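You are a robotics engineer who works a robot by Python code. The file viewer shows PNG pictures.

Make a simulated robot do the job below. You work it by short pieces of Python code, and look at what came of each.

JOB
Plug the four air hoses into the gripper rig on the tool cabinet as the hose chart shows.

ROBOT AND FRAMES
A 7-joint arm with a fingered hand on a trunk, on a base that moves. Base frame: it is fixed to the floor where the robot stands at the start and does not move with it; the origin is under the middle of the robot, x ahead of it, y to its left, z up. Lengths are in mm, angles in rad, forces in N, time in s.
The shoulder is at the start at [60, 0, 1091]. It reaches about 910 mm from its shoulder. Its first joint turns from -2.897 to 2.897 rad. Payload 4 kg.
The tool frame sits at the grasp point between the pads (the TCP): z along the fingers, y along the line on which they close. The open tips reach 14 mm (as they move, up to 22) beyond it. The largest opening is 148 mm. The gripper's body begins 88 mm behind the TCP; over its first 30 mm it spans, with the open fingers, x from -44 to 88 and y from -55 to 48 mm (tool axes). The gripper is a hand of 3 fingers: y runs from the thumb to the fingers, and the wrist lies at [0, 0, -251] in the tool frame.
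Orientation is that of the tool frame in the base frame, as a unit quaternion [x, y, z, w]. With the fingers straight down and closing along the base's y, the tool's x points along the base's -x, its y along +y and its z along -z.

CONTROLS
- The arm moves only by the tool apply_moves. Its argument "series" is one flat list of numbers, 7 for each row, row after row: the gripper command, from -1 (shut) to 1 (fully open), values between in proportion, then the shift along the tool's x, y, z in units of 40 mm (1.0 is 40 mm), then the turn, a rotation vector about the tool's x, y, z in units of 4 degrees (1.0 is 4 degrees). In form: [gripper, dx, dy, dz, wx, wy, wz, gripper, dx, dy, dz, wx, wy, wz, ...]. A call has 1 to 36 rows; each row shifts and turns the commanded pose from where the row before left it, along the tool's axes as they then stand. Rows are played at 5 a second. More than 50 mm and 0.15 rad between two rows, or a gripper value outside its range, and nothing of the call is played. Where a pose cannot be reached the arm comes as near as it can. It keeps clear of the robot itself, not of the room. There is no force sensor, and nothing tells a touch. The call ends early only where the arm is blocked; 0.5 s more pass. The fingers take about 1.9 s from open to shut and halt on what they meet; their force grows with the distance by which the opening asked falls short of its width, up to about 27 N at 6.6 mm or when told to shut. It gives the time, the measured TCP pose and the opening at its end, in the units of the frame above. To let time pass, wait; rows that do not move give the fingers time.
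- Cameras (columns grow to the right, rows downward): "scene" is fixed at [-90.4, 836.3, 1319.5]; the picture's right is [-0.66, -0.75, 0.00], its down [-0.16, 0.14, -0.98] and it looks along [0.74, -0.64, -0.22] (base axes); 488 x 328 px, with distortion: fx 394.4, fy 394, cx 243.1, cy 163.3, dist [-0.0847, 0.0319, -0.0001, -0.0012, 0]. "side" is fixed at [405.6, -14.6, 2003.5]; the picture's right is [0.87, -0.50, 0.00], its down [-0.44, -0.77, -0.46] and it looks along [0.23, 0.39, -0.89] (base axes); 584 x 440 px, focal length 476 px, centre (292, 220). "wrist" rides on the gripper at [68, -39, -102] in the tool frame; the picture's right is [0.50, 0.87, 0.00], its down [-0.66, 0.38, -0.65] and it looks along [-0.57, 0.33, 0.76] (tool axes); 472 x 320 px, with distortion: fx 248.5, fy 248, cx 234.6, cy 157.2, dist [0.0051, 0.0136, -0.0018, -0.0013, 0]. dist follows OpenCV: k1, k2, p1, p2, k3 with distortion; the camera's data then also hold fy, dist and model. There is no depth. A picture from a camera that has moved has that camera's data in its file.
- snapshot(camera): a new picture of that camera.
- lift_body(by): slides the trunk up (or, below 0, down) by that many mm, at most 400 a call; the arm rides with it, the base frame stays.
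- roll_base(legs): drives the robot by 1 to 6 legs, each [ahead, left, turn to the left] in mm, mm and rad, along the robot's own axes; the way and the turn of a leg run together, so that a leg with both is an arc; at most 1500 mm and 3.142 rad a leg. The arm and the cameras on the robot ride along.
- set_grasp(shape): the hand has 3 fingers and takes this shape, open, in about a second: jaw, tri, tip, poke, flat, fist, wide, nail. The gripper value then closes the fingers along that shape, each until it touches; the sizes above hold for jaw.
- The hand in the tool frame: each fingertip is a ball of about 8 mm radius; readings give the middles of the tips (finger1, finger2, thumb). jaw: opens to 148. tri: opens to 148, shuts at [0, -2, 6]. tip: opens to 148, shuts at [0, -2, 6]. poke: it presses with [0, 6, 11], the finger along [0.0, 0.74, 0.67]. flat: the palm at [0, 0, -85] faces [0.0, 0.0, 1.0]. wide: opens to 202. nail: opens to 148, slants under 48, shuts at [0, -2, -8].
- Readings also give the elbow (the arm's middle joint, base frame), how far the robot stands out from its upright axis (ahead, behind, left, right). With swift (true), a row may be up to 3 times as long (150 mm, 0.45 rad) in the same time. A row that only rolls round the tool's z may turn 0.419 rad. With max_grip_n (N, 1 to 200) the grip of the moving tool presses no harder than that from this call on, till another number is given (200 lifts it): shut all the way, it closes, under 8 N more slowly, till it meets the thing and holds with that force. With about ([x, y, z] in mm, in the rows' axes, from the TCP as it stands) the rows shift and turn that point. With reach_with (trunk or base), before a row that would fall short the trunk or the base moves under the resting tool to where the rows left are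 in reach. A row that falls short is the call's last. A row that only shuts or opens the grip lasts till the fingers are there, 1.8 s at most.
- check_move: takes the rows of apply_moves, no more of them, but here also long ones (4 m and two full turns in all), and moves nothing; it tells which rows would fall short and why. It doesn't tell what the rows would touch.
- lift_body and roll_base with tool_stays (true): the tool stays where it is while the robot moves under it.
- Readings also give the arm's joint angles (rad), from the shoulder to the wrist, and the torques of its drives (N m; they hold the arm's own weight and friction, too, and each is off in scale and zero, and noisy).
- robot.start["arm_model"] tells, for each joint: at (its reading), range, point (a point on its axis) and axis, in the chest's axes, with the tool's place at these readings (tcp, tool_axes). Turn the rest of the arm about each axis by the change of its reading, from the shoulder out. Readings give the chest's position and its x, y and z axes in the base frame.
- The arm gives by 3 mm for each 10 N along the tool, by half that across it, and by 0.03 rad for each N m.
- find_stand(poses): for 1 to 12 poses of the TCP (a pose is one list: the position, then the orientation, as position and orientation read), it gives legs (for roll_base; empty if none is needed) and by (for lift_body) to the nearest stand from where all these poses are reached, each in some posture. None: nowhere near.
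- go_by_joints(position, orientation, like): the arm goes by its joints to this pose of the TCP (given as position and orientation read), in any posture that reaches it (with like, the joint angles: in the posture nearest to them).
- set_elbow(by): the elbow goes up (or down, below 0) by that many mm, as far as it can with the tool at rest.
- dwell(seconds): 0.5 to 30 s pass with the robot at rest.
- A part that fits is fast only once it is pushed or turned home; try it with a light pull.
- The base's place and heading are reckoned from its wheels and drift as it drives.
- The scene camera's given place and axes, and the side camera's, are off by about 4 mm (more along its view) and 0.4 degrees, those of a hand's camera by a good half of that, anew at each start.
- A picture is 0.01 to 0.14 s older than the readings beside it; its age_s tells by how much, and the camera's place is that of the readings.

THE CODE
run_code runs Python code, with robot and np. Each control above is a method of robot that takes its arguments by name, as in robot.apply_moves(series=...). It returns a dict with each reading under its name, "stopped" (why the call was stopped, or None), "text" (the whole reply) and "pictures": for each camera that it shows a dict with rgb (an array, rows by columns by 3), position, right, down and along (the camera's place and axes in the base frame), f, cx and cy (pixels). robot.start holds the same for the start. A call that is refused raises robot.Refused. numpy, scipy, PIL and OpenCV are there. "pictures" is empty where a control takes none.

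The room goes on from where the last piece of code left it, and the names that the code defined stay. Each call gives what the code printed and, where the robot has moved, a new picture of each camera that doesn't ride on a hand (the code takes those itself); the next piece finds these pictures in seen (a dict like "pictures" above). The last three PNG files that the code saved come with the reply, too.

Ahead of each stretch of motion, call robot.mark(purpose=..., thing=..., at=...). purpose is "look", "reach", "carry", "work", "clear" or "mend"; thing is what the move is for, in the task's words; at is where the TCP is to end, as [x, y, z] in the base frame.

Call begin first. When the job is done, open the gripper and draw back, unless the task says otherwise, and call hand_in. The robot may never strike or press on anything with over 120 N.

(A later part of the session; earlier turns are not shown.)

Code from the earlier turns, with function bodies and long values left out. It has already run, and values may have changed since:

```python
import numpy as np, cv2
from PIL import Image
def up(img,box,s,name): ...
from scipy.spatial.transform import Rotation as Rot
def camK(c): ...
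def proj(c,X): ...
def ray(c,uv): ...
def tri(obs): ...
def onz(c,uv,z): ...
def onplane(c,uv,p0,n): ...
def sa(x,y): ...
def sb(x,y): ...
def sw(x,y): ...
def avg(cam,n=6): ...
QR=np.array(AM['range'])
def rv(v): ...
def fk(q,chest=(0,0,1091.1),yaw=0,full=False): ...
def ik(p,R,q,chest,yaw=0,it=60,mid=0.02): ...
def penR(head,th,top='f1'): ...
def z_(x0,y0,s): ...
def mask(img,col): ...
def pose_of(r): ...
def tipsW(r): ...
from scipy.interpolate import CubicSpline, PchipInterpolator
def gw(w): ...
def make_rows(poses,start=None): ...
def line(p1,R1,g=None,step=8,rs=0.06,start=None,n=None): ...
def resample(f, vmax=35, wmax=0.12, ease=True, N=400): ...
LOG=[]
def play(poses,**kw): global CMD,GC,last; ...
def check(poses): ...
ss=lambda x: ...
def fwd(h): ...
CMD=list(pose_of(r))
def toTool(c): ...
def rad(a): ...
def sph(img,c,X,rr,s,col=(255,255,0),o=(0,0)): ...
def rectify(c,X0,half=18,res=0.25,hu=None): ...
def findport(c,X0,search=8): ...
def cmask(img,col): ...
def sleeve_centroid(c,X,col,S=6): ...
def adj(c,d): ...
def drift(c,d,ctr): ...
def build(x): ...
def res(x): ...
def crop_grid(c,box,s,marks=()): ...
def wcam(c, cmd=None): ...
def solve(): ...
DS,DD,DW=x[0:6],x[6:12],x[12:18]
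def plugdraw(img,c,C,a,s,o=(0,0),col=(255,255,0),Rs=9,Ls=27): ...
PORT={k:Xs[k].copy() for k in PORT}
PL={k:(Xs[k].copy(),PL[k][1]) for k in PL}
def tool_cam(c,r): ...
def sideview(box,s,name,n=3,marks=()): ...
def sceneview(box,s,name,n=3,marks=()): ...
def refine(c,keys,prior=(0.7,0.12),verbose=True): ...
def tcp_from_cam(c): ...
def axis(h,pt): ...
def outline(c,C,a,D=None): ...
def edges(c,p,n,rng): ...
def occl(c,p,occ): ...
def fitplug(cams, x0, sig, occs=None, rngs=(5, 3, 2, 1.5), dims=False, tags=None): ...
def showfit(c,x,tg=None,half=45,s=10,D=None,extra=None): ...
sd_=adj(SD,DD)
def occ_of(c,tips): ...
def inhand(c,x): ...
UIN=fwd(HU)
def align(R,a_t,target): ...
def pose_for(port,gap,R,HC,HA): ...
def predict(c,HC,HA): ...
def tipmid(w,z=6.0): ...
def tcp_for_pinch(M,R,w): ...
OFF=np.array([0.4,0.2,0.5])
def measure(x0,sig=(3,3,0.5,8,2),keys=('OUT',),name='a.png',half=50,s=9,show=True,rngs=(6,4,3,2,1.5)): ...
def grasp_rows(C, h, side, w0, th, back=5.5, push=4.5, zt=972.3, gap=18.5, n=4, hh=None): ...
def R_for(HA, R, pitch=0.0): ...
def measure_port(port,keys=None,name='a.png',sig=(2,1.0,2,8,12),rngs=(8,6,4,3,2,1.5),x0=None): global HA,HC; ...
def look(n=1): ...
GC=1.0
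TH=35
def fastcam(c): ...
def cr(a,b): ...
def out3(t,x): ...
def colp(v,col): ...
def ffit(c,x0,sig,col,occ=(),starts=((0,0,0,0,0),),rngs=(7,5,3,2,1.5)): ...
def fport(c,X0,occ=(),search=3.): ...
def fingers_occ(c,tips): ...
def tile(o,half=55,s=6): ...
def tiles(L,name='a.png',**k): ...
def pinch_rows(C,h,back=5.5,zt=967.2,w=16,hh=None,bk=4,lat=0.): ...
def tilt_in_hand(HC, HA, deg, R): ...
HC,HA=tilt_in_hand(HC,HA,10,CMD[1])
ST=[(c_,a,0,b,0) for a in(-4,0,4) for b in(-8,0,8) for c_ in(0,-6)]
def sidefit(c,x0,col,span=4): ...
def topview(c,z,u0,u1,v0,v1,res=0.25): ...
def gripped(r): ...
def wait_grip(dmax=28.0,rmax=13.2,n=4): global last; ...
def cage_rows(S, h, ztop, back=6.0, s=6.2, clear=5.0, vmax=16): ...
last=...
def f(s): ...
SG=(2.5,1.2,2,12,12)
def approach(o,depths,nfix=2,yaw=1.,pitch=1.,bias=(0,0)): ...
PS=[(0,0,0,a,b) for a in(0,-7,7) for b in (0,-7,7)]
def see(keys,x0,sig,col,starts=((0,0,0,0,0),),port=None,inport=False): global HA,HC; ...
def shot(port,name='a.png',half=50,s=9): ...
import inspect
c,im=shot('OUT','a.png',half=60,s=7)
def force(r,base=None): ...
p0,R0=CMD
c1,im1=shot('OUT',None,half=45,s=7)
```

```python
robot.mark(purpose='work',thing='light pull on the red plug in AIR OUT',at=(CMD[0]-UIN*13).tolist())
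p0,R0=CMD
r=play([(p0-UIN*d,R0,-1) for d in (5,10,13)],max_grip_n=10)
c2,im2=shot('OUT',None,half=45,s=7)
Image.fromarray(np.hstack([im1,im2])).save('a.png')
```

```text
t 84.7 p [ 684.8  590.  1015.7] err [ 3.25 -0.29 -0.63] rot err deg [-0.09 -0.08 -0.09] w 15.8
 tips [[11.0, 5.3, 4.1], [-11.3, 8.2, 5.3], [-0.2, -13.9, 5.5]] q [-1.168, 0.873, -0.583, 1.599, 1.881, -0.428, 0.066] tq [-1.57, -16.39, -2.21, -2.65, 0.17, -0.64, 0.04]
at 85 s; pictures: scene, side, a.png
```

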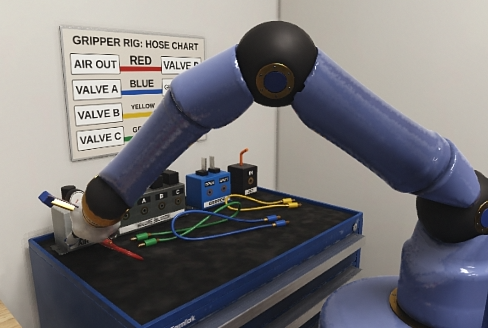

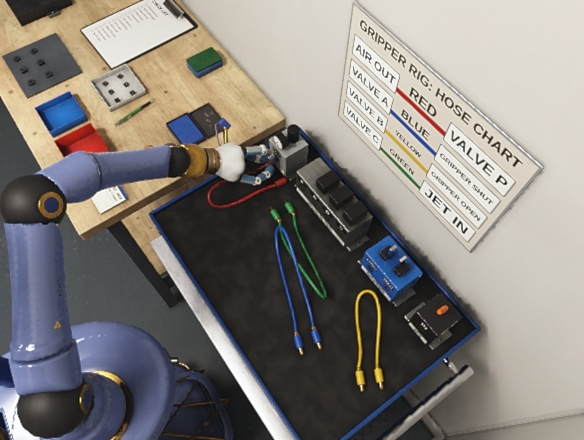

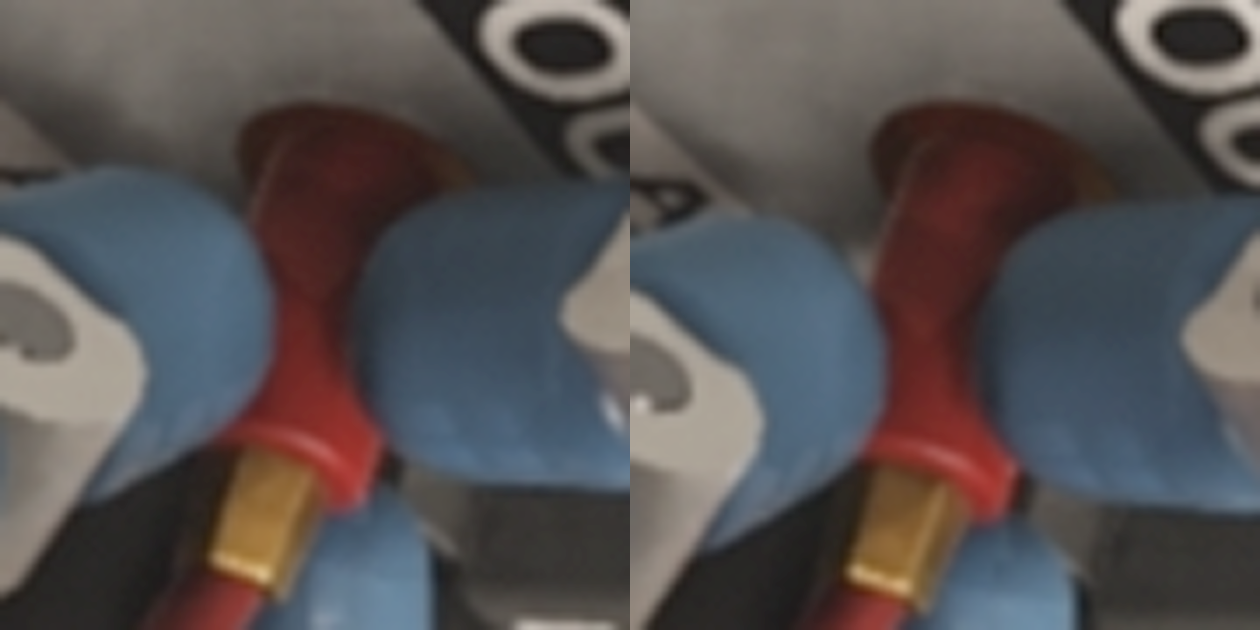

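```python
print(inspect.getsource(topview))
sdn=adj(avg('side',4),DD)
A=crop_grid(sd_,(140,110,500,440),3);B=crop_grid(sdn,(140,110,500,440),3)
Image.fromarray(A).save('a.png');Image.fromarray(B).save('b.png')
print(PL)
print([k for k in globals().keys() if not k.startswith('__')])
```

```text
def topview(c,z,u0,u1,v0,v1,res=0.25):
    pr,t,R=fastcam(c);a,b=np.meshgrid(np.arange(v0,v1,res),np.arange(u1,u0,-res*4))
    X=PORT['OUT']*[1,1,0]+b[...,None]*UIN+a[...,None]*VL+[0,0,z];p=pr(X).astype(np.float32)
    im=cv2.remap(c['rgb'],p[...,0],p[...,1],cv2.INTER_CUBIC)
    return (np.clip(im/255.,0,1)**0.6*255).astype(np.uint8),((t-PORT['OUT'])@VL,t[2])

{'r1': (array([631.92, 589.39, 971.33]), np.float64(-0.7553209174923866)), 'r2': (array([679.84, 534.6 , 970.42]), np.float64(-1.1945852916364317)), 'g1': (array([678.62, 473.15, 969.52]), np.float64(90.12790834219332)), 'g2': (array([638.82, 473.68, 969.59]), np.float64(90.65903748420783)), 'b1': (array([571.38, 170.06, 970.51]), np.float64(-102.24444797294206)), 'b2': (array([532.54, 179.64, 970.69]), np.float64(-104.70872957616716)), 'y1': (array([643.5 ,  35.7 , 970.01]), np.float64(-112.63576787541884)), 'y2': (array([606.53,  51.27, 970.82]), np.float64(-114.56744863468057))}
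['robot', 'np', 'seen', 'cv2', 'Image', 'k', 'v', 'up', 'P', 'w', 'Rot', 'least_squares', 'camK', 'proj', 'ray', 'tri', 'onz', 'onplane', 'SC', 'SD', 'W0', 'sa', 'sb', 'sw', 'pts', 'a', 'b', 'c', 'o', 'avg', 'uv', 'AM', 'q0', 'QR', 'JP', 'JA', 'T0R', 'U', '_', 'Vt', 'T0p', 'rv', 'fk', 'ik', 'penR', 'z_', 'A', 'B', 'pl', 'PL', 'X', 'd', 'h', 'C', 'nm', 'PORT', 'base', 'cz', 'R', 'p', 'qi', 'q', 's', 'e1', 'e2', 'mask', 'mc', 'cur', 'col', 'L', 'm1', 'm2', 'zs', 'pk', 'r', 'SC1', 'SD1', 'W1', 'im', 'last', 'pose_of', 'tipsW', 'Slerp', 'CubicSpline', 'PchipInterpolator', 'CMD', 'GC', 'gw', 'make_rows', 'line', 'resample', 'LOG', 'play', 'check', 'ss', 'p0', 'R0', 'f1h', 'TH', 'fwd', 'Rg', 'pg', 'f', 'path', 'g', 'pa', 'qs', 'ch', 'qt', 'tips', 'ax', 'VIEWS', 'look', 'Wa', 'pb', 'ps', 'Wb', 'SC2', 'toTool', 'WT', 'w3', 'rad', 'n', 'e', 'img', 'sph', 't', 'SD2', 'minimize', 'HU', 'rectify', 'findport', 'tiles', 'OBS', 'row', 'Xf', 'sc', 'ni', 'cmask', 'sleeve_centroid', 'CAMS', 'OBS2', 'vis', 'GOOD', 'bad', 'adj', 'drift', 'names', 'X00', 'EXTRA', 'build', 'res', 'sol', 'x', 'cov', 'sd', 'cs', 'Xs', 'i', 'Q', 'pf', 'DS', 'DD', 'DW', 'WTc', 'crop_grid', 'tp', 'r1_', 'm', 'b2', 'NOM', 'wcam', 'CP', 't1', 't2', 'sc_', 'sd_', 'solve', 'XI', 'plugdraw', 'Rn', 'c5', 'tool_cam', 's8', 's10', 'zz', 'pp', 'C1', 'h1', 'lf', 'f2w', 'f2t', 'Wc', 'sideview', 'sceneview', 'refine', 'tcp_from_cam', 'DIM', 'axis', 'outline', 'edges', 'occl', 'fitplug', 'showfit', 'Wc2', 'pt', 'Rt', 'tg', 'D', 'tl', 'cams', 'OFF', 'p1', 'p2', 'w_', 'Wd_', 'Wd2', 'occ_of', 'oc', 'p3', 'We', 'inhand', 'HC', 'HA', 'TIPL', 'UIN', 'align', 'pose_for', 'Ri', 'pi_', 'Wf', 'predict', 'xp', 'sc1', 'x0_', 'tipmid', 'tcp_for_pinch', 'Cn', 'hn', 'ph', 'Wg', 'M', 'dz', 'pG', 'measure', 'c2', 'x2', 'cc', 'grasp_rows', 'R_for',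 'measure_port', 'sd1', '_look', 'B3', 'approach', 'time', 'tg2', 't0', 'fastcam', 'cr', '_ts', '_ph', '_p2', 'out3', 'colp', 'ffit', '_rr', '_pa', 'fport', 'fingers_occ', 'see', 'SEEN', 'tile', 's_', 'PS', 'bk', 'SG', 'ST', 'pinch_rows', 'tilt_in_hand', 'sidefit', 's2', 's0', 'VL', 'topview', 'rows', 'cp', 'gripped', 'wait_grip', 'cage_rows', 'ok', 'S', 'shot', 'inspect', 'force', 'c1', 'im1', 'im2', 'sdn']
at 85 s; pictures: a.png, b.png
```

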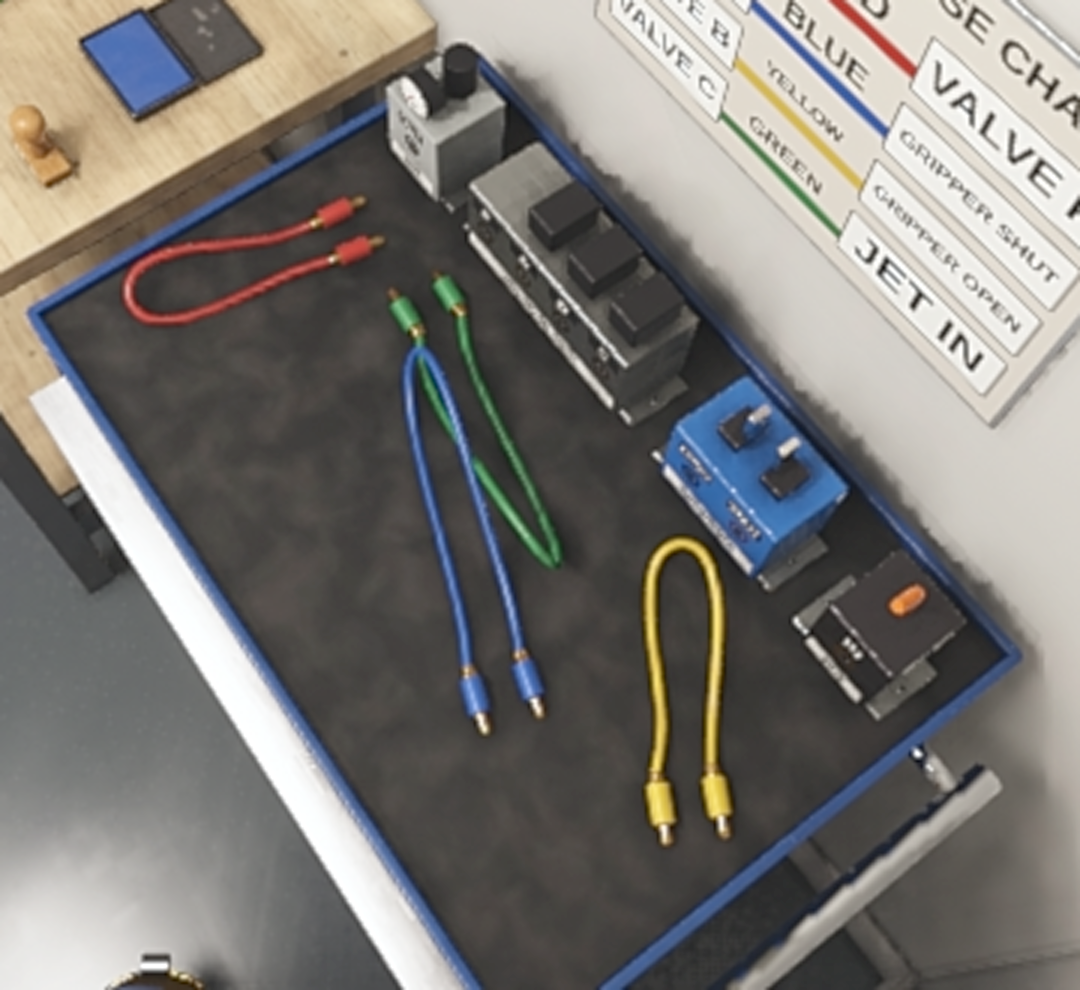

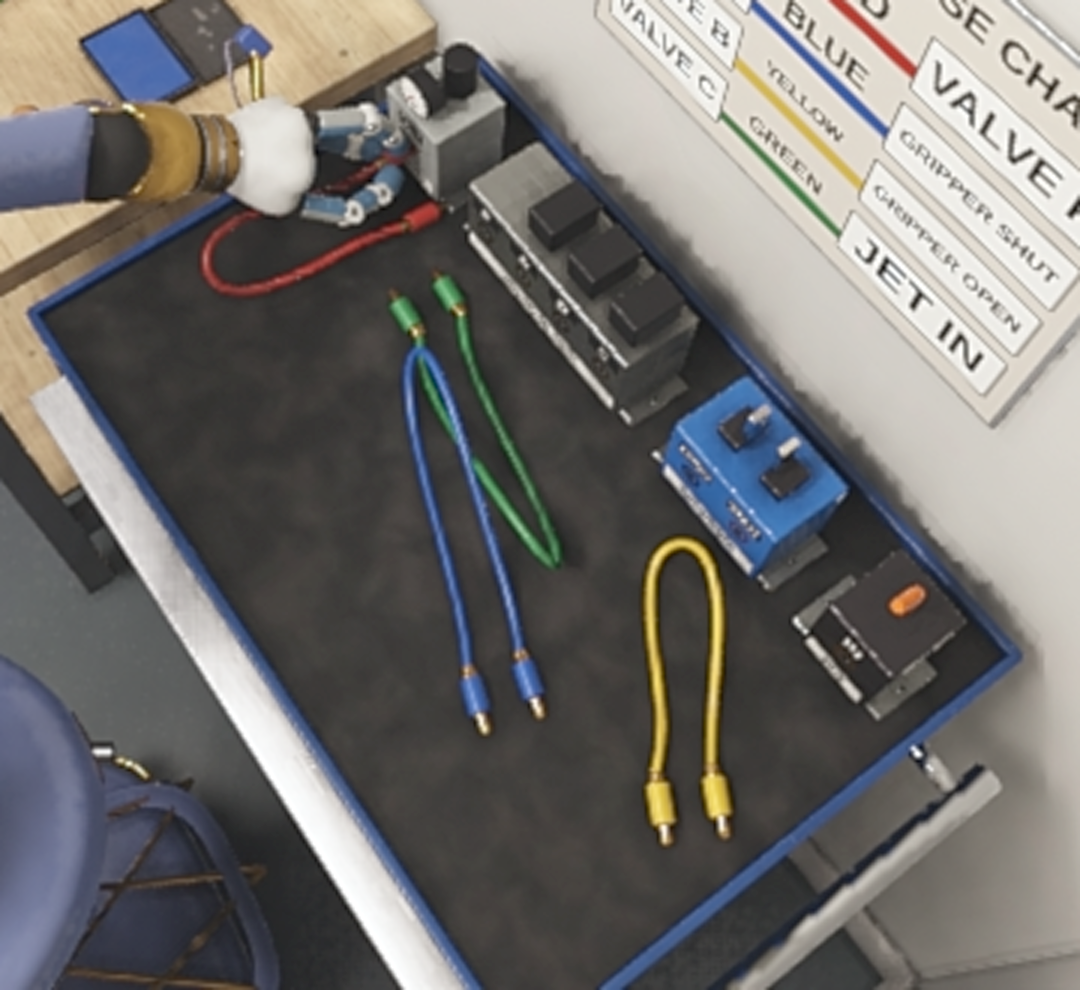

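```python
L=[]
for k,v in list(globals().items()):
    if isinstance(v,dict) and 'rgb' in v and getattr(v['rgb'],'shape',None)==(440,584,3): L.append((k,v))
print([k for k,v in L])
T=[]
for k,v in L:
    im=cv2.resize(v['rgb'][130:230,170:330],None,fx=3,fy=3,interpolation=cv2.INTER_CUBIC).copy();cv2.putText(im,k,(5,20),0,0.7,(255,255,0),2);T.append(im)
while len(T)%3:T.append(T[0]*0)
Image.fromarray(np.vstack([np.hstack(T[i:i+3]) for i in range(0,len(T),3)])).save('a.png')
print(len(LOG),type(LOG[0]))
for e in LOG:
    try:
        r=e if isinstance(e,dict) else e[-1]
        print(r['time_s'],r['position'],r['grip_width'],list((r.get('pictures') or {}).keys()))
    except Exception as ex: print('x',type(e),len(e));break
```

```text
['SD', 'SD1', 'SD2', 'sd_', 'sd1', 'sdn']
Traceback (most recent call last):
  File "code60", line 10, in <module>
    print(len(LOG),type(LOG[0]))
                        ~~~^^^
IndexError: list index out of range
at 85 s; pictures: a.png
```

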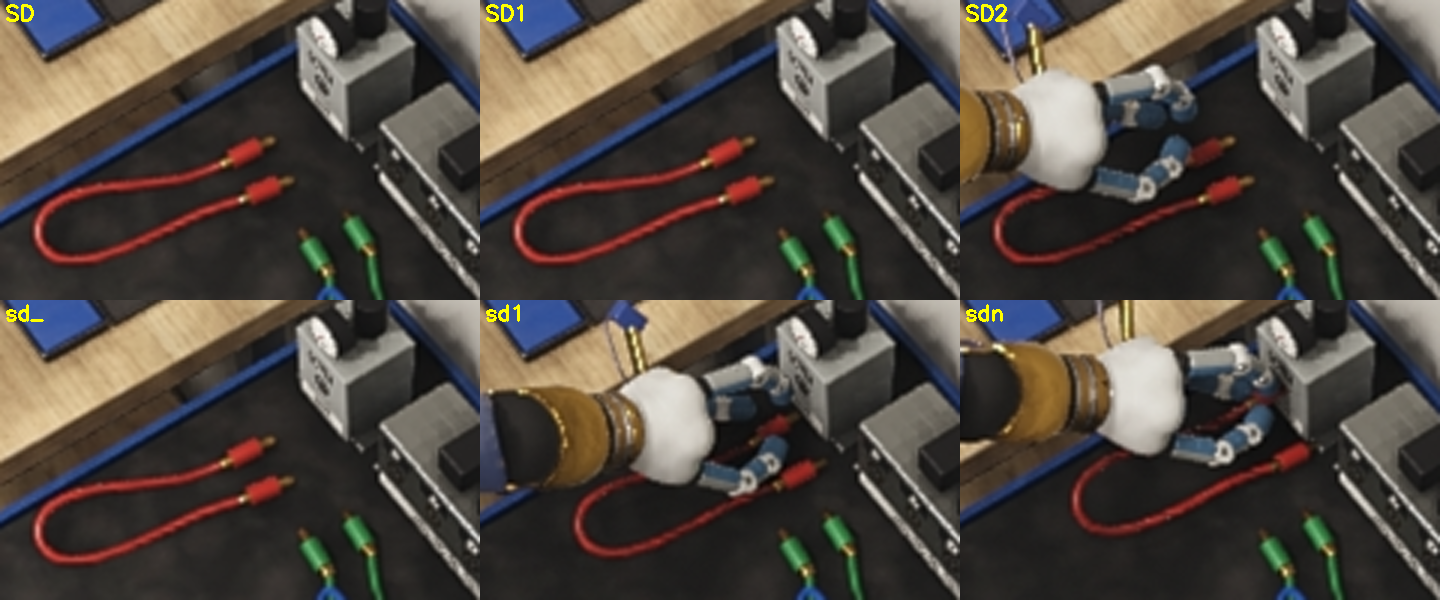

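```python
def hp(R):
    z=R[:,2];return np.degrees(np.arctan2(z[1],z[0])),np.degrees(-np.arcsin(z[2]))
def spl(way,vmax=38,wmax=0.12,ease=True):
    # way: list of (p,R,g), from CMD on
    W=[(CMD[0],CMD[1],GC)]+list(way)
    P_=np.array([w[0] for w in W]);HP=np.array([hp(w[1]) for w in W]);HP[:,0]=np.degrees(np.unwrap(np.radians(HP[:,0])))
    RE=np.array([Rot.from_matrix(penR(*h).T@w[1]).as_rotvec() for h,w in zip(HP,W)])
    d=np.maximum(np.linalg.norm(np.diff(P_,axis=0),axis=1),2.5*np.linalg.norm(np.diff(HP,axis=0),axis=1))
    t=np.r_[0,np.cumsum(np.sqrt(d+1e-6))];t/=t[-1]
    F=PchipInterpolator(t,np.c_[P_,HP,RE,[w[2] for w in W]])
    def f(s):
        v=F(np.clip(s,0,1));return v[:3],penR(v[3],v[4])@rv(v[5:8]),float(v[8])
    return resample(f,vmax=vmax,wmax=wmax,ease=ease,N=200)
def simq(ps,mid=0.0):
    q=np.array(last['joint angles']);ch=last['chest position'];Q=[]
    for p,R,g in ps:
        q,e1,e2=ik(p,R,q,ch,it=6,mid=mid);Q.append(np.r_[q,e1])
    return np.array(Q)
def hand_balls(p,R,w):
    B=[];r=(w+16)/2
    for a in (30,150,-90):
        e=rad(a);J=[(r,6,7.5),(r+17-0.12*(r-16),-14,9.5),(53+0.35*(r-16),-47,11.5),(36,-100,12)]
        for (r0,z0,k0),(r1,z1,k1) in zip(J[:-1],J[1:]):
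            for s in np.linspace(0,1,5): B.append(np.r_[R@(e*(r0+(r1-r0)*s)+[0,0,z0+(z1-z0)*s])+p,k0+(k1-k0)*s])
    for z in(-125,-145):B.append(np.r_[R@[0,0,z]+p,48])
    B.append(np.r_[R@[74,-43,-110]+p,22])
    for z in(-200,-251):B.append(np.r_[R@[0,0,z]+p,50])
    return np.array(B)
c=look(2);im=cv2.resize(c['rgb'],None,fx=2,fy=2,interpolation=cv2.INTER_CUBIC);pt,Rt=tcp_from_cam(c)
for b in hand_balls(pt,Rt,16)[:45]:
    try: sph(im,c,b[:3],b[3],2,o=(0,0))
    except Exception as e: pass
Image.fromarray(im).save('a.png')
sdn=adj(avg('side',4),DD)
for k in('g1','g2'):
    s=sidefit(sdn,np.r_[PL[k][0][:2],970.4,PL[k][1],0],'g',span=2);print(k,s[1],s[3])
C=np.r_[PL['g2'][0][:2],970.4];hh=78
Rh=penR(hh,TH);M=C-6*fwd(hh);M[2]=971+16;ph=tcp_for_pinch(M,Rh,34)+OFF
p0,R0=CMD
GC_=GC;GC=gw(36)
ps=spl([(p0-R0[:,2]*40+[0,0,8],R0,gw(36)),(np.array([640,540,1075.]),penR(35,52),gw(36)),(ph+[8,0,40],penR(hh-3,40),gw(34)),(ph,Rh,gw(34))])
GC=GC_
np.set_printoptions(precision=2,suppress=True,linewidth=160)
Q=simq(ps);print(np.c_[[p[0] for p in ps],[hp(p[1]) for p in ps],Q])
check(ps)
```

```text
g1 [678.05 473.22 970.4   88.11  -0.  ] (np.float64(1.0), np.float64(0.8762815858123726))
g2 [638.23 473.41 970.4   89.85  -0.16] (np.float64(1.0), np.float64(0.8488280946372198))
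[[ 669.69  593.01 1024.72   -7.59   31.01   -1.2     0.84   -0.59    1.64    1.88   -0.44    0.07    0.  ]
 [ 647.87  594.82 1044.21   -7.59   31.01   -1.25    0.76   -0.59    1.7     1.89   -0.48    0.05    0.  ]
 [ 644.23  588.59 1055.46   -2.41   34.64   -1.21    0.67   -0.57    1.76    1.86   -0.38   -0.05    0.  ]
 [ 642.9   581.86 1060.69    3.09   38.25   -1.13    0.59   -0.52    1.8     1.88   -0.29   -0.2     0.  ]
 [ 641.96  574.91 1064.83    8.7    41.69   -0.99    0.52   -0.4     1.83    1.96   -0.23   -0.44    0.  ]
 [ 641.24  567.69 1068.3    14.43   44.91   -0.76    0.46   -0.18    1.83    2.11   -0.22   -0.77    0.  ]
 [ 640.67  560.1  1071.2    20.33   47.83   -0.47    0.43    0.11    1.82    2.29   -0.24   -1.12    0.  ]
 [ 640.26  552.01 1073.49   26.44   50.29   -0.2     0.45    0.38    1.81    2.44   -0.28   -1.44    0.  ]
 [ 640.02  543.12 1074.88   32.86   51.86    0.02    0.48    0.6     1.79    2.54   -0.32   -1.72    0.  ]
 [ 640.2   532.85 1074.41   39.52   51.72    0.21    0.53    0.78    1.79    2.59   -0.33   -1.95    0.  ]
 [ 640.95  521.43 1072.02   46.12   50.65    0.38    0.61    0.94    1.8     2.61   -0.34   -2.15    0.  ]
 [ 642.    509.57 1068.4    52.62   49.08    0.52    0.71    1.07    1.79    2.61   -0.37   -2.33    0.  ]
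 [ 643.23  497.63 1063.73   59.02   47.17    0.62    0.84    1.19    1.78    2.59   -0.43   -2.51    0.  ]
 [ 644.54  485.88 1057.84   65.32   44.93    0.69    0.97    1.28    1.74    2.57   -0.5    -2.68    0.  ]
 [ 645.85  474.95 1049.9    71.46   42.27    0.74    1.11    1.35    1.7     2.56   -0.59   -2.84    0.  ]
 [ 645.27  470.22 1029.93   76.55   38.1     0.77    1.26    1.39    1.66    2.55   -0.64   -3.      0.  ]
 [ 640.79  470.22 1010.11   77.86   35.81    0.79    1.36    1.41    1.68    2.48   -0.64   -3.      0.  ]
 [ 638.44  470.22 1001.18   78.     35.      0.8     1.41    1.42    1.69    2.44   -0.64   -3.      0.  ]]
every row is in reach
fingertips at the last pose, as now bent (base frame): [[640.0, 482.0, 1008.0], [650.0, 468.0, 993.0], [627.0, 473.0, 992.0]]
at 85 s; pictures: scene, side, a.png
```

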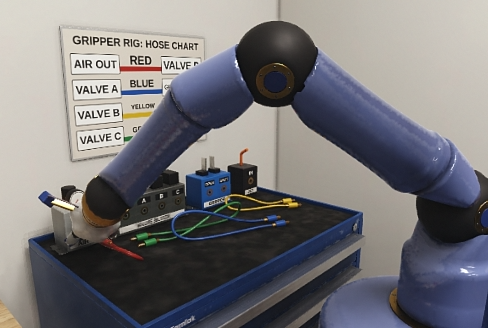

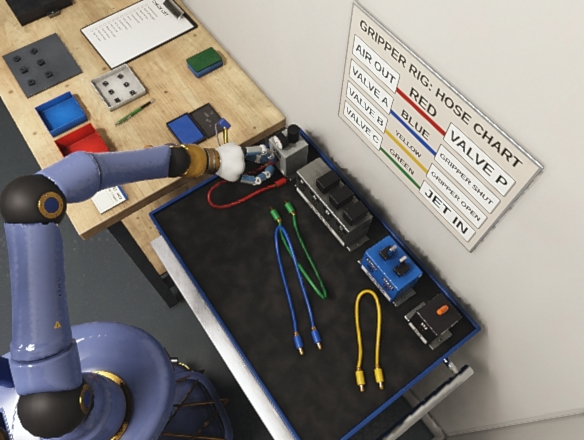

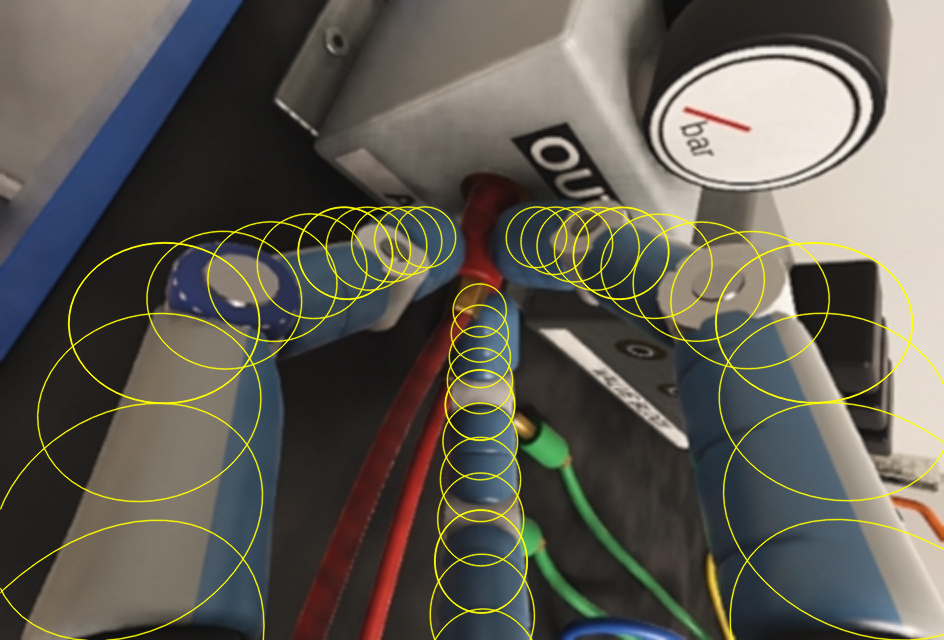

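```python
def hand_balls(p,R,w):
    B=[];r=(w+16)/2
    for a in (30,150,-90):
        e=rad(a);J=[(r,6,7.5),(r+16-0.2*(r-16),-13,9),(48+0.4*(r-16),-42,10.5),(34,-100,11.5)]
        for (r0,z0,k0),(r1,z1,k1) in zip(J[:-1],J[1:]):
            for s in np.linspace(0,1,5): B.append(np.r_[R@(e*(r0+(r1-r0)*s)+[0,0,z0+(z1-z0)*s])+p,k0+(k1-k0)*s])
    for z in(-125,-145):B.append(np.r_[R@[0,0,z]+p,48])
    B.append(np.r_[R@[74,-43,-110]+p,22])
    for z in(-200,-251):B.append(np.r_[R@[0,0,z]+p,50])
    return np.array(B)
print(QR)
GC_=GC;GC=gw(36)
ps=spl([(p0-R0[:,2]*30+[0,0,14],penR(-6,28),gw(36)),(np.array([635,545,1062.]),penR(30,20),gw(36)),(ph+[6,0,45],penR(hh-6,30),gw(34)),(ph,Rh,gw(34))])
GC=GC_
for mid in(0.,0.02):
    Q=simq(ps,mid);print(np.c_[[p[0] for p in ps],[hp(p[1]) for p in ps],Q])
check(ps)
```

```text
[[-2.86  2.86]
 [-1.47  2.06]
 [-2.57  2.57]
 [ 0.03  2.57]
 [-2.86  2.86]
 [-2.01  2.01]
 [-3.    3.  ]]
[[ 672.56  592.55 1027.34   -7.41   30.26   -1.21    0.84   -0.6     1.64    1.86   -0.44    0.08    0.  ]
 [ 654.16  593.3  1047.43   -5.44   27.56   -1.32    0.8    -0.69    1.74    1.74   -0.41    0.21    0.  ]
 [ 646.91  586.02 1053.29    0.64   25.25   -1.42    0.81   -0.84    1.87    1.24   -0.31    0.69    0.  ]
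 [ 642.58  577.76 1056.57    6.91   23.52   -1.3     0.7    -0.7     1.98    0.8    -0.45    0.96    0.  ]
 [ 639.32  569.1  1058.96   13.26   22.08   -1.16    0.62   -0.58    2.07    0.49   -0.57    1.1     0.  ]
 [ 636.87  560.13 1060.7    19.67   20.93   -1.03    0.57   -0.5     2.14    0.22   -0.67    1.21    0.  ]
 [ 635.32  550.79 1061.78   26.14   20.16   -0.9     0.54   -0.45    2.18   -0.03   -0.75    1.3     0.  ]
 [ 635.11  540.76 1061.92   32.64   20.08   -0.78    0.53   -0.41    2.2    -0.29   -0.82    1.39    0.  ]
 [ 635.99  529.25 1061.21   39.12   20.77   -0.66    0.53   -0.39    2.18   -0.55   -0.86    1.48    0.  ]
 [ 637.38  517.   1059.96   45.53   21.9    -0.56    0.54   -0.38    2.14   -0.79   -0.91    1.58    0.  ]
 [ 639.05  504.53 1058.23   51.88   23.33   -0.47    0.56   -0.39    2.07   -1.02   -0.97    1.67    0.  ]
 [ 640.87  492.22 1055.98   58.18   25.     -0.41    0.59   -0.4     1.99   -1.22   -1.04    1.75    0.  ]
 [ 642.71  480.58 1052.97   64.4    26.92   -0.36    0.63   -0.41    1.9    -1.39   -1.11    1.82    0.  ]
 [ 644.27  471.22 1048.3    70.49   29.23   -0.33    0.68   -0.43    1.79   -1.52   -1.18    1.88    0.  ]
 [ 642.89  470.22 1029.62   76.06   32.56   -0.32    0.74   -0.44    1.7    -1.62   -1.23    1.9     0.  ]
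 [ 639.99  470.22 1010.04   77.81   34.32   -0.32    0.78   -0.43    1.69   -1.64   -1.22    1.88    0.  ]
 [ 638.44  470.22 1001.18   78.     35.     -0.32    0.79   -0.43    1.69   -1.64   -1.21    1.87    0.  ]]
[[ 672.56  592.55 1027.34   -7.41   30.26   -1.2     0.84   -0.59    1.64    1.85   -0.44    0.09    0.  ]
 [ 654.16  593.3  1047.43   -5.44   27.56   -1.3     0.79   -0.67    1.74    1.72   -0.43    0.22    0.  ]
 [ 646.91  586.02 1053.29    0.64   25.25   -1.39    0.79   -0.79    1.87    1.25   -0.35    0.66    0.  ]
 [ 642.58  577.76 1056.57    6.91   23.52   -1.28    0.69   -0.67    1.98    0.81   -0.46    0.94    0.  ]
 [ 639.32  569.1  1058.96   13.26   22.08   -1.14    0.61   -0.55    2.07    0.5    -0.58    1.08    0.  ]
 [ 636.87  560.13 1060.7    19.67   20.93   -1.01    0.56   -0.47    2.14    0.23   -0.67    1.19    0.  ]
 [ 635.32  550.79 1061.78   26.14   20.16   -0.88    0.53   -0.42    2.18   -0.03   -0.75    1.28    0.  ]
 [ 635.11  540.76 1061.92   32.64   20.08   -0.75    0.52   -0.38    2.2    -0.28   -0.81    1.37    0.  ]
 [ 635.99  529.25 1061.21   39.12   20.77   -0.63    0.52   -0.35    2.18   -0.54   -0.85    1.46    0.  ]
 [ 637.38  517.   1059.96   45.53   21.9    -0.52    0.53   -0.34    2.14   -0.79   -0.9     1.56    0.  ]
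 [ 639.05  504.53 1058.23   51.88   23.33   -0.43    0.55   -0.33    2.07   -1.02   -0.95    1.65    0.  ]
 [ 640.87  492.22 1055.98   58.18   25.     -0.36    0.58   -0.34    1.99   -1.23   -1.01    1.74    0.  ]
 [ 642.71  480.58 1052.97   64.4    26.92   -0.31    0.62   -0.35    1.9    -1.4    -1.08    1.82    0.  ]
 [ 644.27  471.22 1048.3    70.49   29.23   -0.28    0.67   -0.36    1.79   -1.55   -1.15    1.88    0.  ]
 [ 642.89  470.22 1029.62   76.06   32.56   -0.27    0.73   -0.37    1.7    -1.65   -1.19    1.9     0.  ]
 [ 639.99  470.22 1010.04   77.81   34.32   -0.28    0.76   -0.37    1.69   -1.67   -1.19    1.88    0.  ]
 [ 638.44  470.22 1001.18   78.     35.     -0.28    0.78   -0.37    1.69   -1.67   -1.18    1.87    0.  ]]
every row is in reach
fingertips at the last pose, as now bent (base frame): [[639.0, 482.0, 1008.0], [650.0, 468.0, 993.0], [627.0, 473.0, 992.0]]
at 85 s; pictures: scene, side
```

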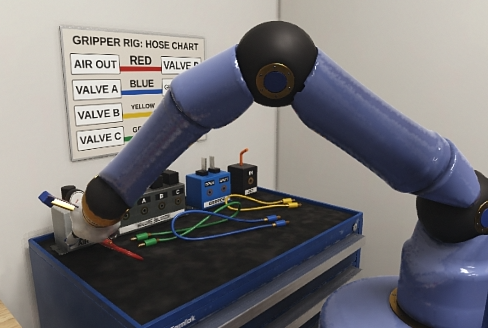

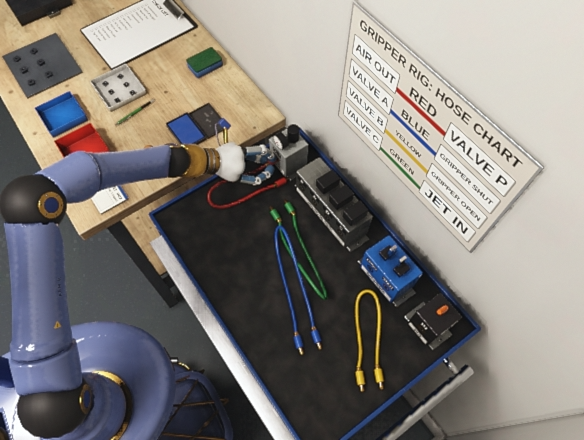

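```python
p0,R0=CMD
p1=p0-UIN*30+[0,0,26];R1=penR(-7,24)
robot.mark(purpose='clear',thing='red hose plug in AIR OUT',at=p1.tolist())
ps=[(p0+UIN*2,R0,gw(36))]+line(p1,R1,g=gw(36),n=3,start=(p0+UIN*2,R0))
r=play(ps,max_grip_n=20)
cA=look(2)
robot.mark(purpose='reach',thing='green hose, first plug',at=ph.tolist())
ps=spl([(np.array([635,545,1060.]),penR(28,17),gw(36)),(ph+[6,0,45],penR(hh-6,30),gw(34)),(ph,Rh,gw(34))])
r=play(ps)
og2=see(['P','A'],np.r_[PL['g2'][0][:2],970.4,90,0],(2,2,.3,6,1),'g',[(0,0,0,0,0),(2,0,0,0,0),(-2,0,0,0,0),(0,3,0,0,0),(0,-3,0,0,0)])
og1=see(['P','A'],np.r_[PL['g1'][0][:2],970.4,89,0],(2,2,.3,6,1),'g',[(0,0,0,0,0),(2,0,0,0,0),(-2,0,0,0,0),(0,3,0,0,0),(0,-3,0,0,0)])
tiles([og2,og1],'a.png')
Image.fromarray(np.hstack([cA['rgb'],og2['c']['rgb']])).resize((1416,480),Image.LANCZOS).save('b.png')
```

```text
t 86.1 p [ 652.4  586.6 1041.5] err [ 0.69 -0.61 -0.83] rot err deg [-0.16  0.39 -0.35] w 35.0
 tips [[22.8, 11.5, 5.6], [-21.7, 13.2, 6.4], [0.5, -25.6, 6.3]] q [-1.374, 0.862, -0.754, 1.754, 1.702, -0.436, 0.323] tq [-0.49, -15.97, -4.44, -4.48, -0.22, -0.87, 0.07]
t 89.6 p [638.7 471.  999.6] err [ 0.26  0.78 -1.58] rot err deg [-0.02 -0.03 -0.13] w 34.5
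 tips [[21.3, 13.2, 6.2], [-22.2, 12.2, 6.1], [0.5, -24.8, 5.7]] q [-0.44, 0.836, -0.599, 1.684, -1.559, -1.307, 1.871] tq [-0.41, -16.95, -2.42, -4.37, 0.59, -0.61, 0.14]
  ports [('P', 0.97), ('A', 0.96)] cmd-true [ 0.39 -0.95  1.  ] plug [638.02 473.03 970.26  89.68  -1.92] q [0.93 0.74] tips [[15.4, -4.8, 47.4], [-9.3, -20.7, 15.4], [-0.1, 21.7, 16.8]]
  ports [('P', 0.97), ('A', 0.96)] cmd-true [ 0.39 -0.95  1.  ] plug [677.15 471.54 970.32  85.7   -0.37] q [0.37 0.42] tips [[15.6, 35.5, 46.9], [-8.9, 17.8, 15.6], [-2.6, 60.8, 16.8]]
at 90 s; pictures: scene, side, a.png, b.png
```

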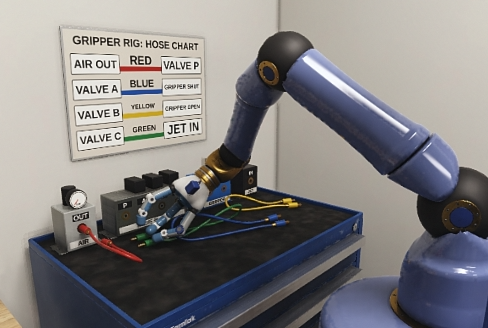

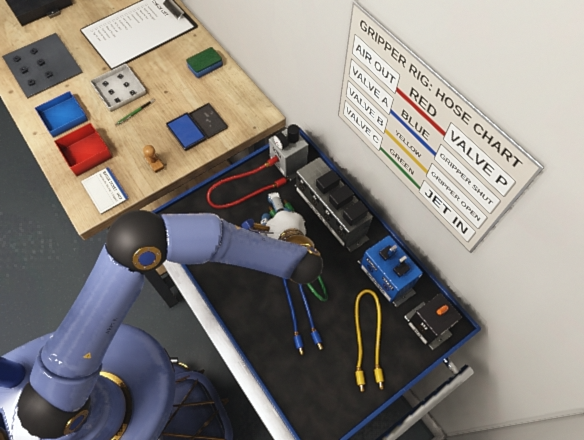

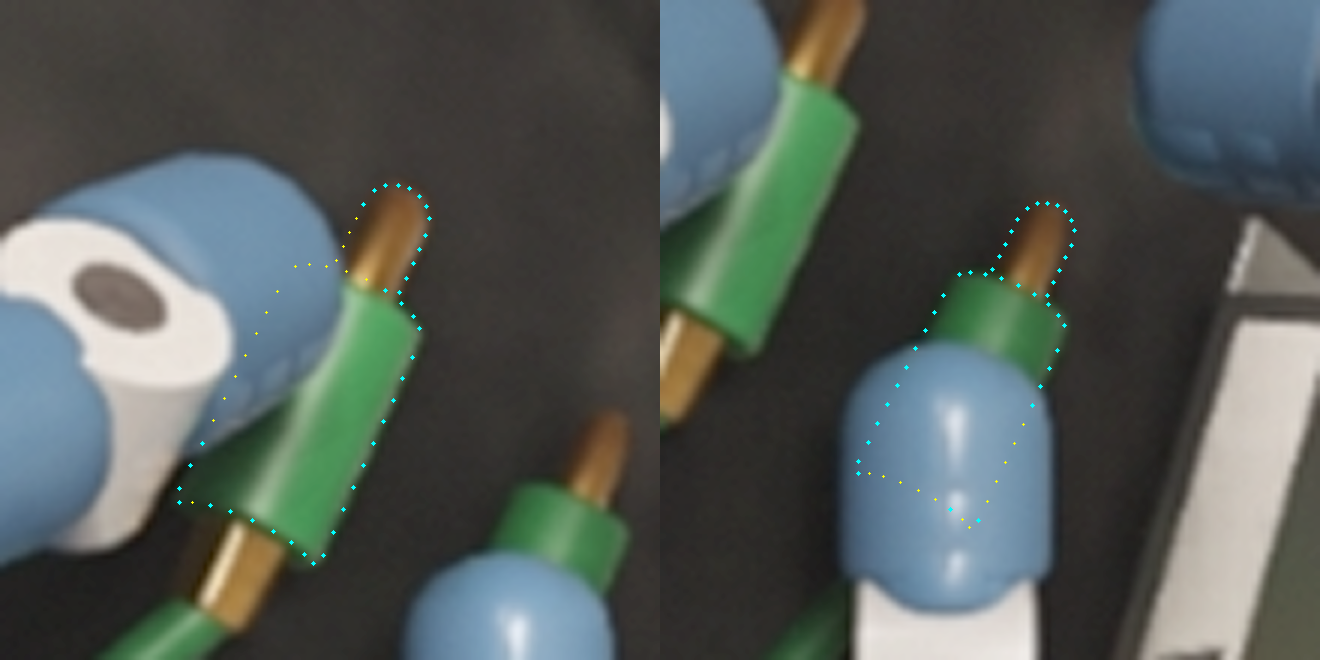

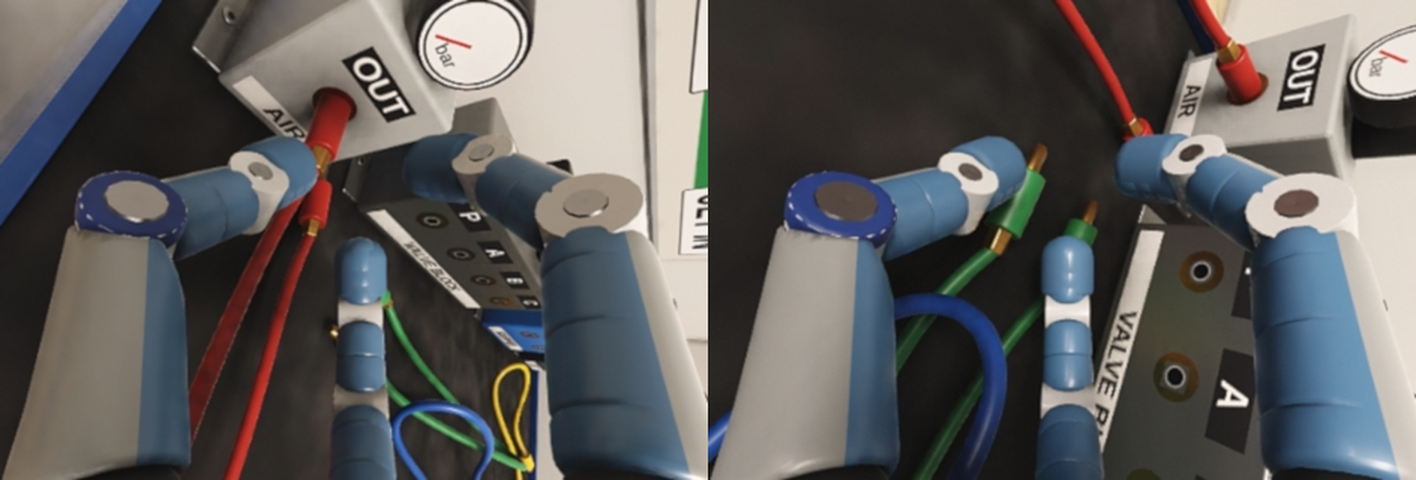

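```python
def pinch2(C,h,hh=None,back=4.,lat=0.,zt=967.2,w=13.5,wd=26):
    R=penR(h if hh is None else hh,TH);M=np.array(C,float)-back*fwd(h)+lat*fwd(h+90);M[2]=zt
    pG=tcp_for_pinch(M,R,17)+OFF;b=-fwd(h);dz=CMD[0][2]-pG[2]
    ps=[(pG+[0,0,z]+k*b,R,gw(wd)) for z,k in((15,3),(10,1.5),(6,0),(2.5,0)) if z<dz-2]
    return ps+[(pG+[0,0,1],R,gw(21.5)),(pG,R,gw(w)),(pG,R,gw(w))]
def cage2(Mxy,h,ztop,s=6.4,clear=5.,vmax=16,wl=19):
    R1=penR(h,TH);M=np.array([Mxy[0],Mxy[1],ztop+7.4])
    pA=tcp_for_pinch(M+[0,0,0.6],R1,15)+OFF;pB=tcp_for_pinch(M-[0,0,s],R1,13)+OFF
    p0,R0=CMD;d=pA-p0
    def f(t):
        p=p0+d*np.array([ss((t-0.1)/0.75),ss((t-0.1)/0.75),0]);p[2]=p0[2]+(d[2]+clear)*ss(t/0.3)-clear*ss((t-0.72)/0.28)
        return p,R0@rv(Rot.from_matrix(R0.T@R1).as_rotvec()*ss(t)),GC
    ps=resample(f,vmax=vmax,N=150)
    return ps,[(pA+(pB-pA)*k,R1,g) for k,g in((.3,gw(wl)),(.75,gw(wl)),(1,gw(wl)),(1,-1),(1,-1))]
OFF=np.array([0.4,-0.7,0.8])
C=np.array([638.1,473.1,970.4])
ps=pinch2(C,89.7,hh=78,back=3.5,lat=1.3)
robot.mark(purpose='reach',thing='green hose, first plug',at=ps[-1][0].tolist())
r=play(ps,max_grip_n=4.5)
ok=wait_grip();cP=look(1);print('pinched',ok,gripped(last))
L=[]
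if ok:
    Mxy=np.array([677.4,470.5]);a,b=cage2(Mxy,75,977.8)
    robot.mark(purpose='carry',thing='green plug: rest it on its twin to take a full grip',at=b[-1][0].tolist())
    play(a);cQ=look(1);play(b,max_grip_n=6);last=robot.dwell(seconds=0.6);print(last['fingertips'],last['grip_width'])
    o=see(['P','A'],np.r_[Mxy+3.5*fwd(75)[:2],985.2,80,0],(3,3,2,10,8),'g',[(0,0,0,0,0),(0,0,0,8,0),(0,0,0,-8,0),(0,3,0,0,6),(0,3,0,0,-6)])
    tiles([o],'a.png')
    Image.fromarray(np.hstack([cv2.resize(c_['rgb'][50:230,140:320],None,fx=3,fy=3,interpolation=cv2.INTER_CUBIC) for c_ in(cP,cQ,o['c'])])).save('b.png')
else: Image.fromarray(cP['rgb']).resize((944,640)).save('b.png')
```

```text
t 91.1 p [636.7 469.1 977. ] err [-0.44  0.37 -1.2 ] rot err deg [ 0.06 -0.09 -0.15] w 20.8
 tips [[11.2, 6.2, 3.6], [-12.2, 8.5, 5.1], [0.1, -15.9, 5.8]] q [-0.426, 0.874, -0.578, 1.695, -1.531, -1.3, 1.822] tq [-0.69, -15.19, -2.29, -3.49, 0.26, -0.1, 0.09]
pinched True (np.float64(27.333861783509477), np.float64(12.799484522385713))
t 93.0 p [677.8 468.2 995.6] err [ 0.12 -1.15 -0.79] rot err deg [-0.01  0.24 -0.32] w 18.9
 tips [[12.2, 7.3, 4.1], [-13.4, 7.1, 5.3], [0.1, -15.9, 5.8]] q [-0.415, 0.909, -0.599, 1.552, -1.522, -1.292, 1.963] tq [-0.71, -18.84, -2.58, -4.17, 0.71, -0.6, 0.11]
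t 94.8 p [677.4 468.1 988.7] err [-0.2  -0.97 -0.28] rot err deg [-0.01  0.24 -0.32] w 16.8
 tips [[11.3, 6.5, 5.2], [-12.2, 6.3, 5.3], [0.1, -15.9, 5.8]] q [-0.41, 0.92, -0.593, 1.555, -1.513, -1.29, 1.948] tq [-0.36, -17.61, -2.67, -4.33, 0.5, -0.57, 0.08]
[[11.3, 6.5, 5.2], [-11.5, 8.5, 6.1], [0.3, -15.7, 5.3]] 15.3
  ports [('A', 0.95)] cmd-true [ 0.8  -0.69  0.6 ] plug [676.76 474.93 983.52  79.75  -3.56] q [1.   0.78] tips [[5.8, -2.0, 12.9], [-4.3, -14.1, -3.6], [-3.6, 12.8, -4.6]]
at 96 s; pictures: scene, side, a.png, b.png
```

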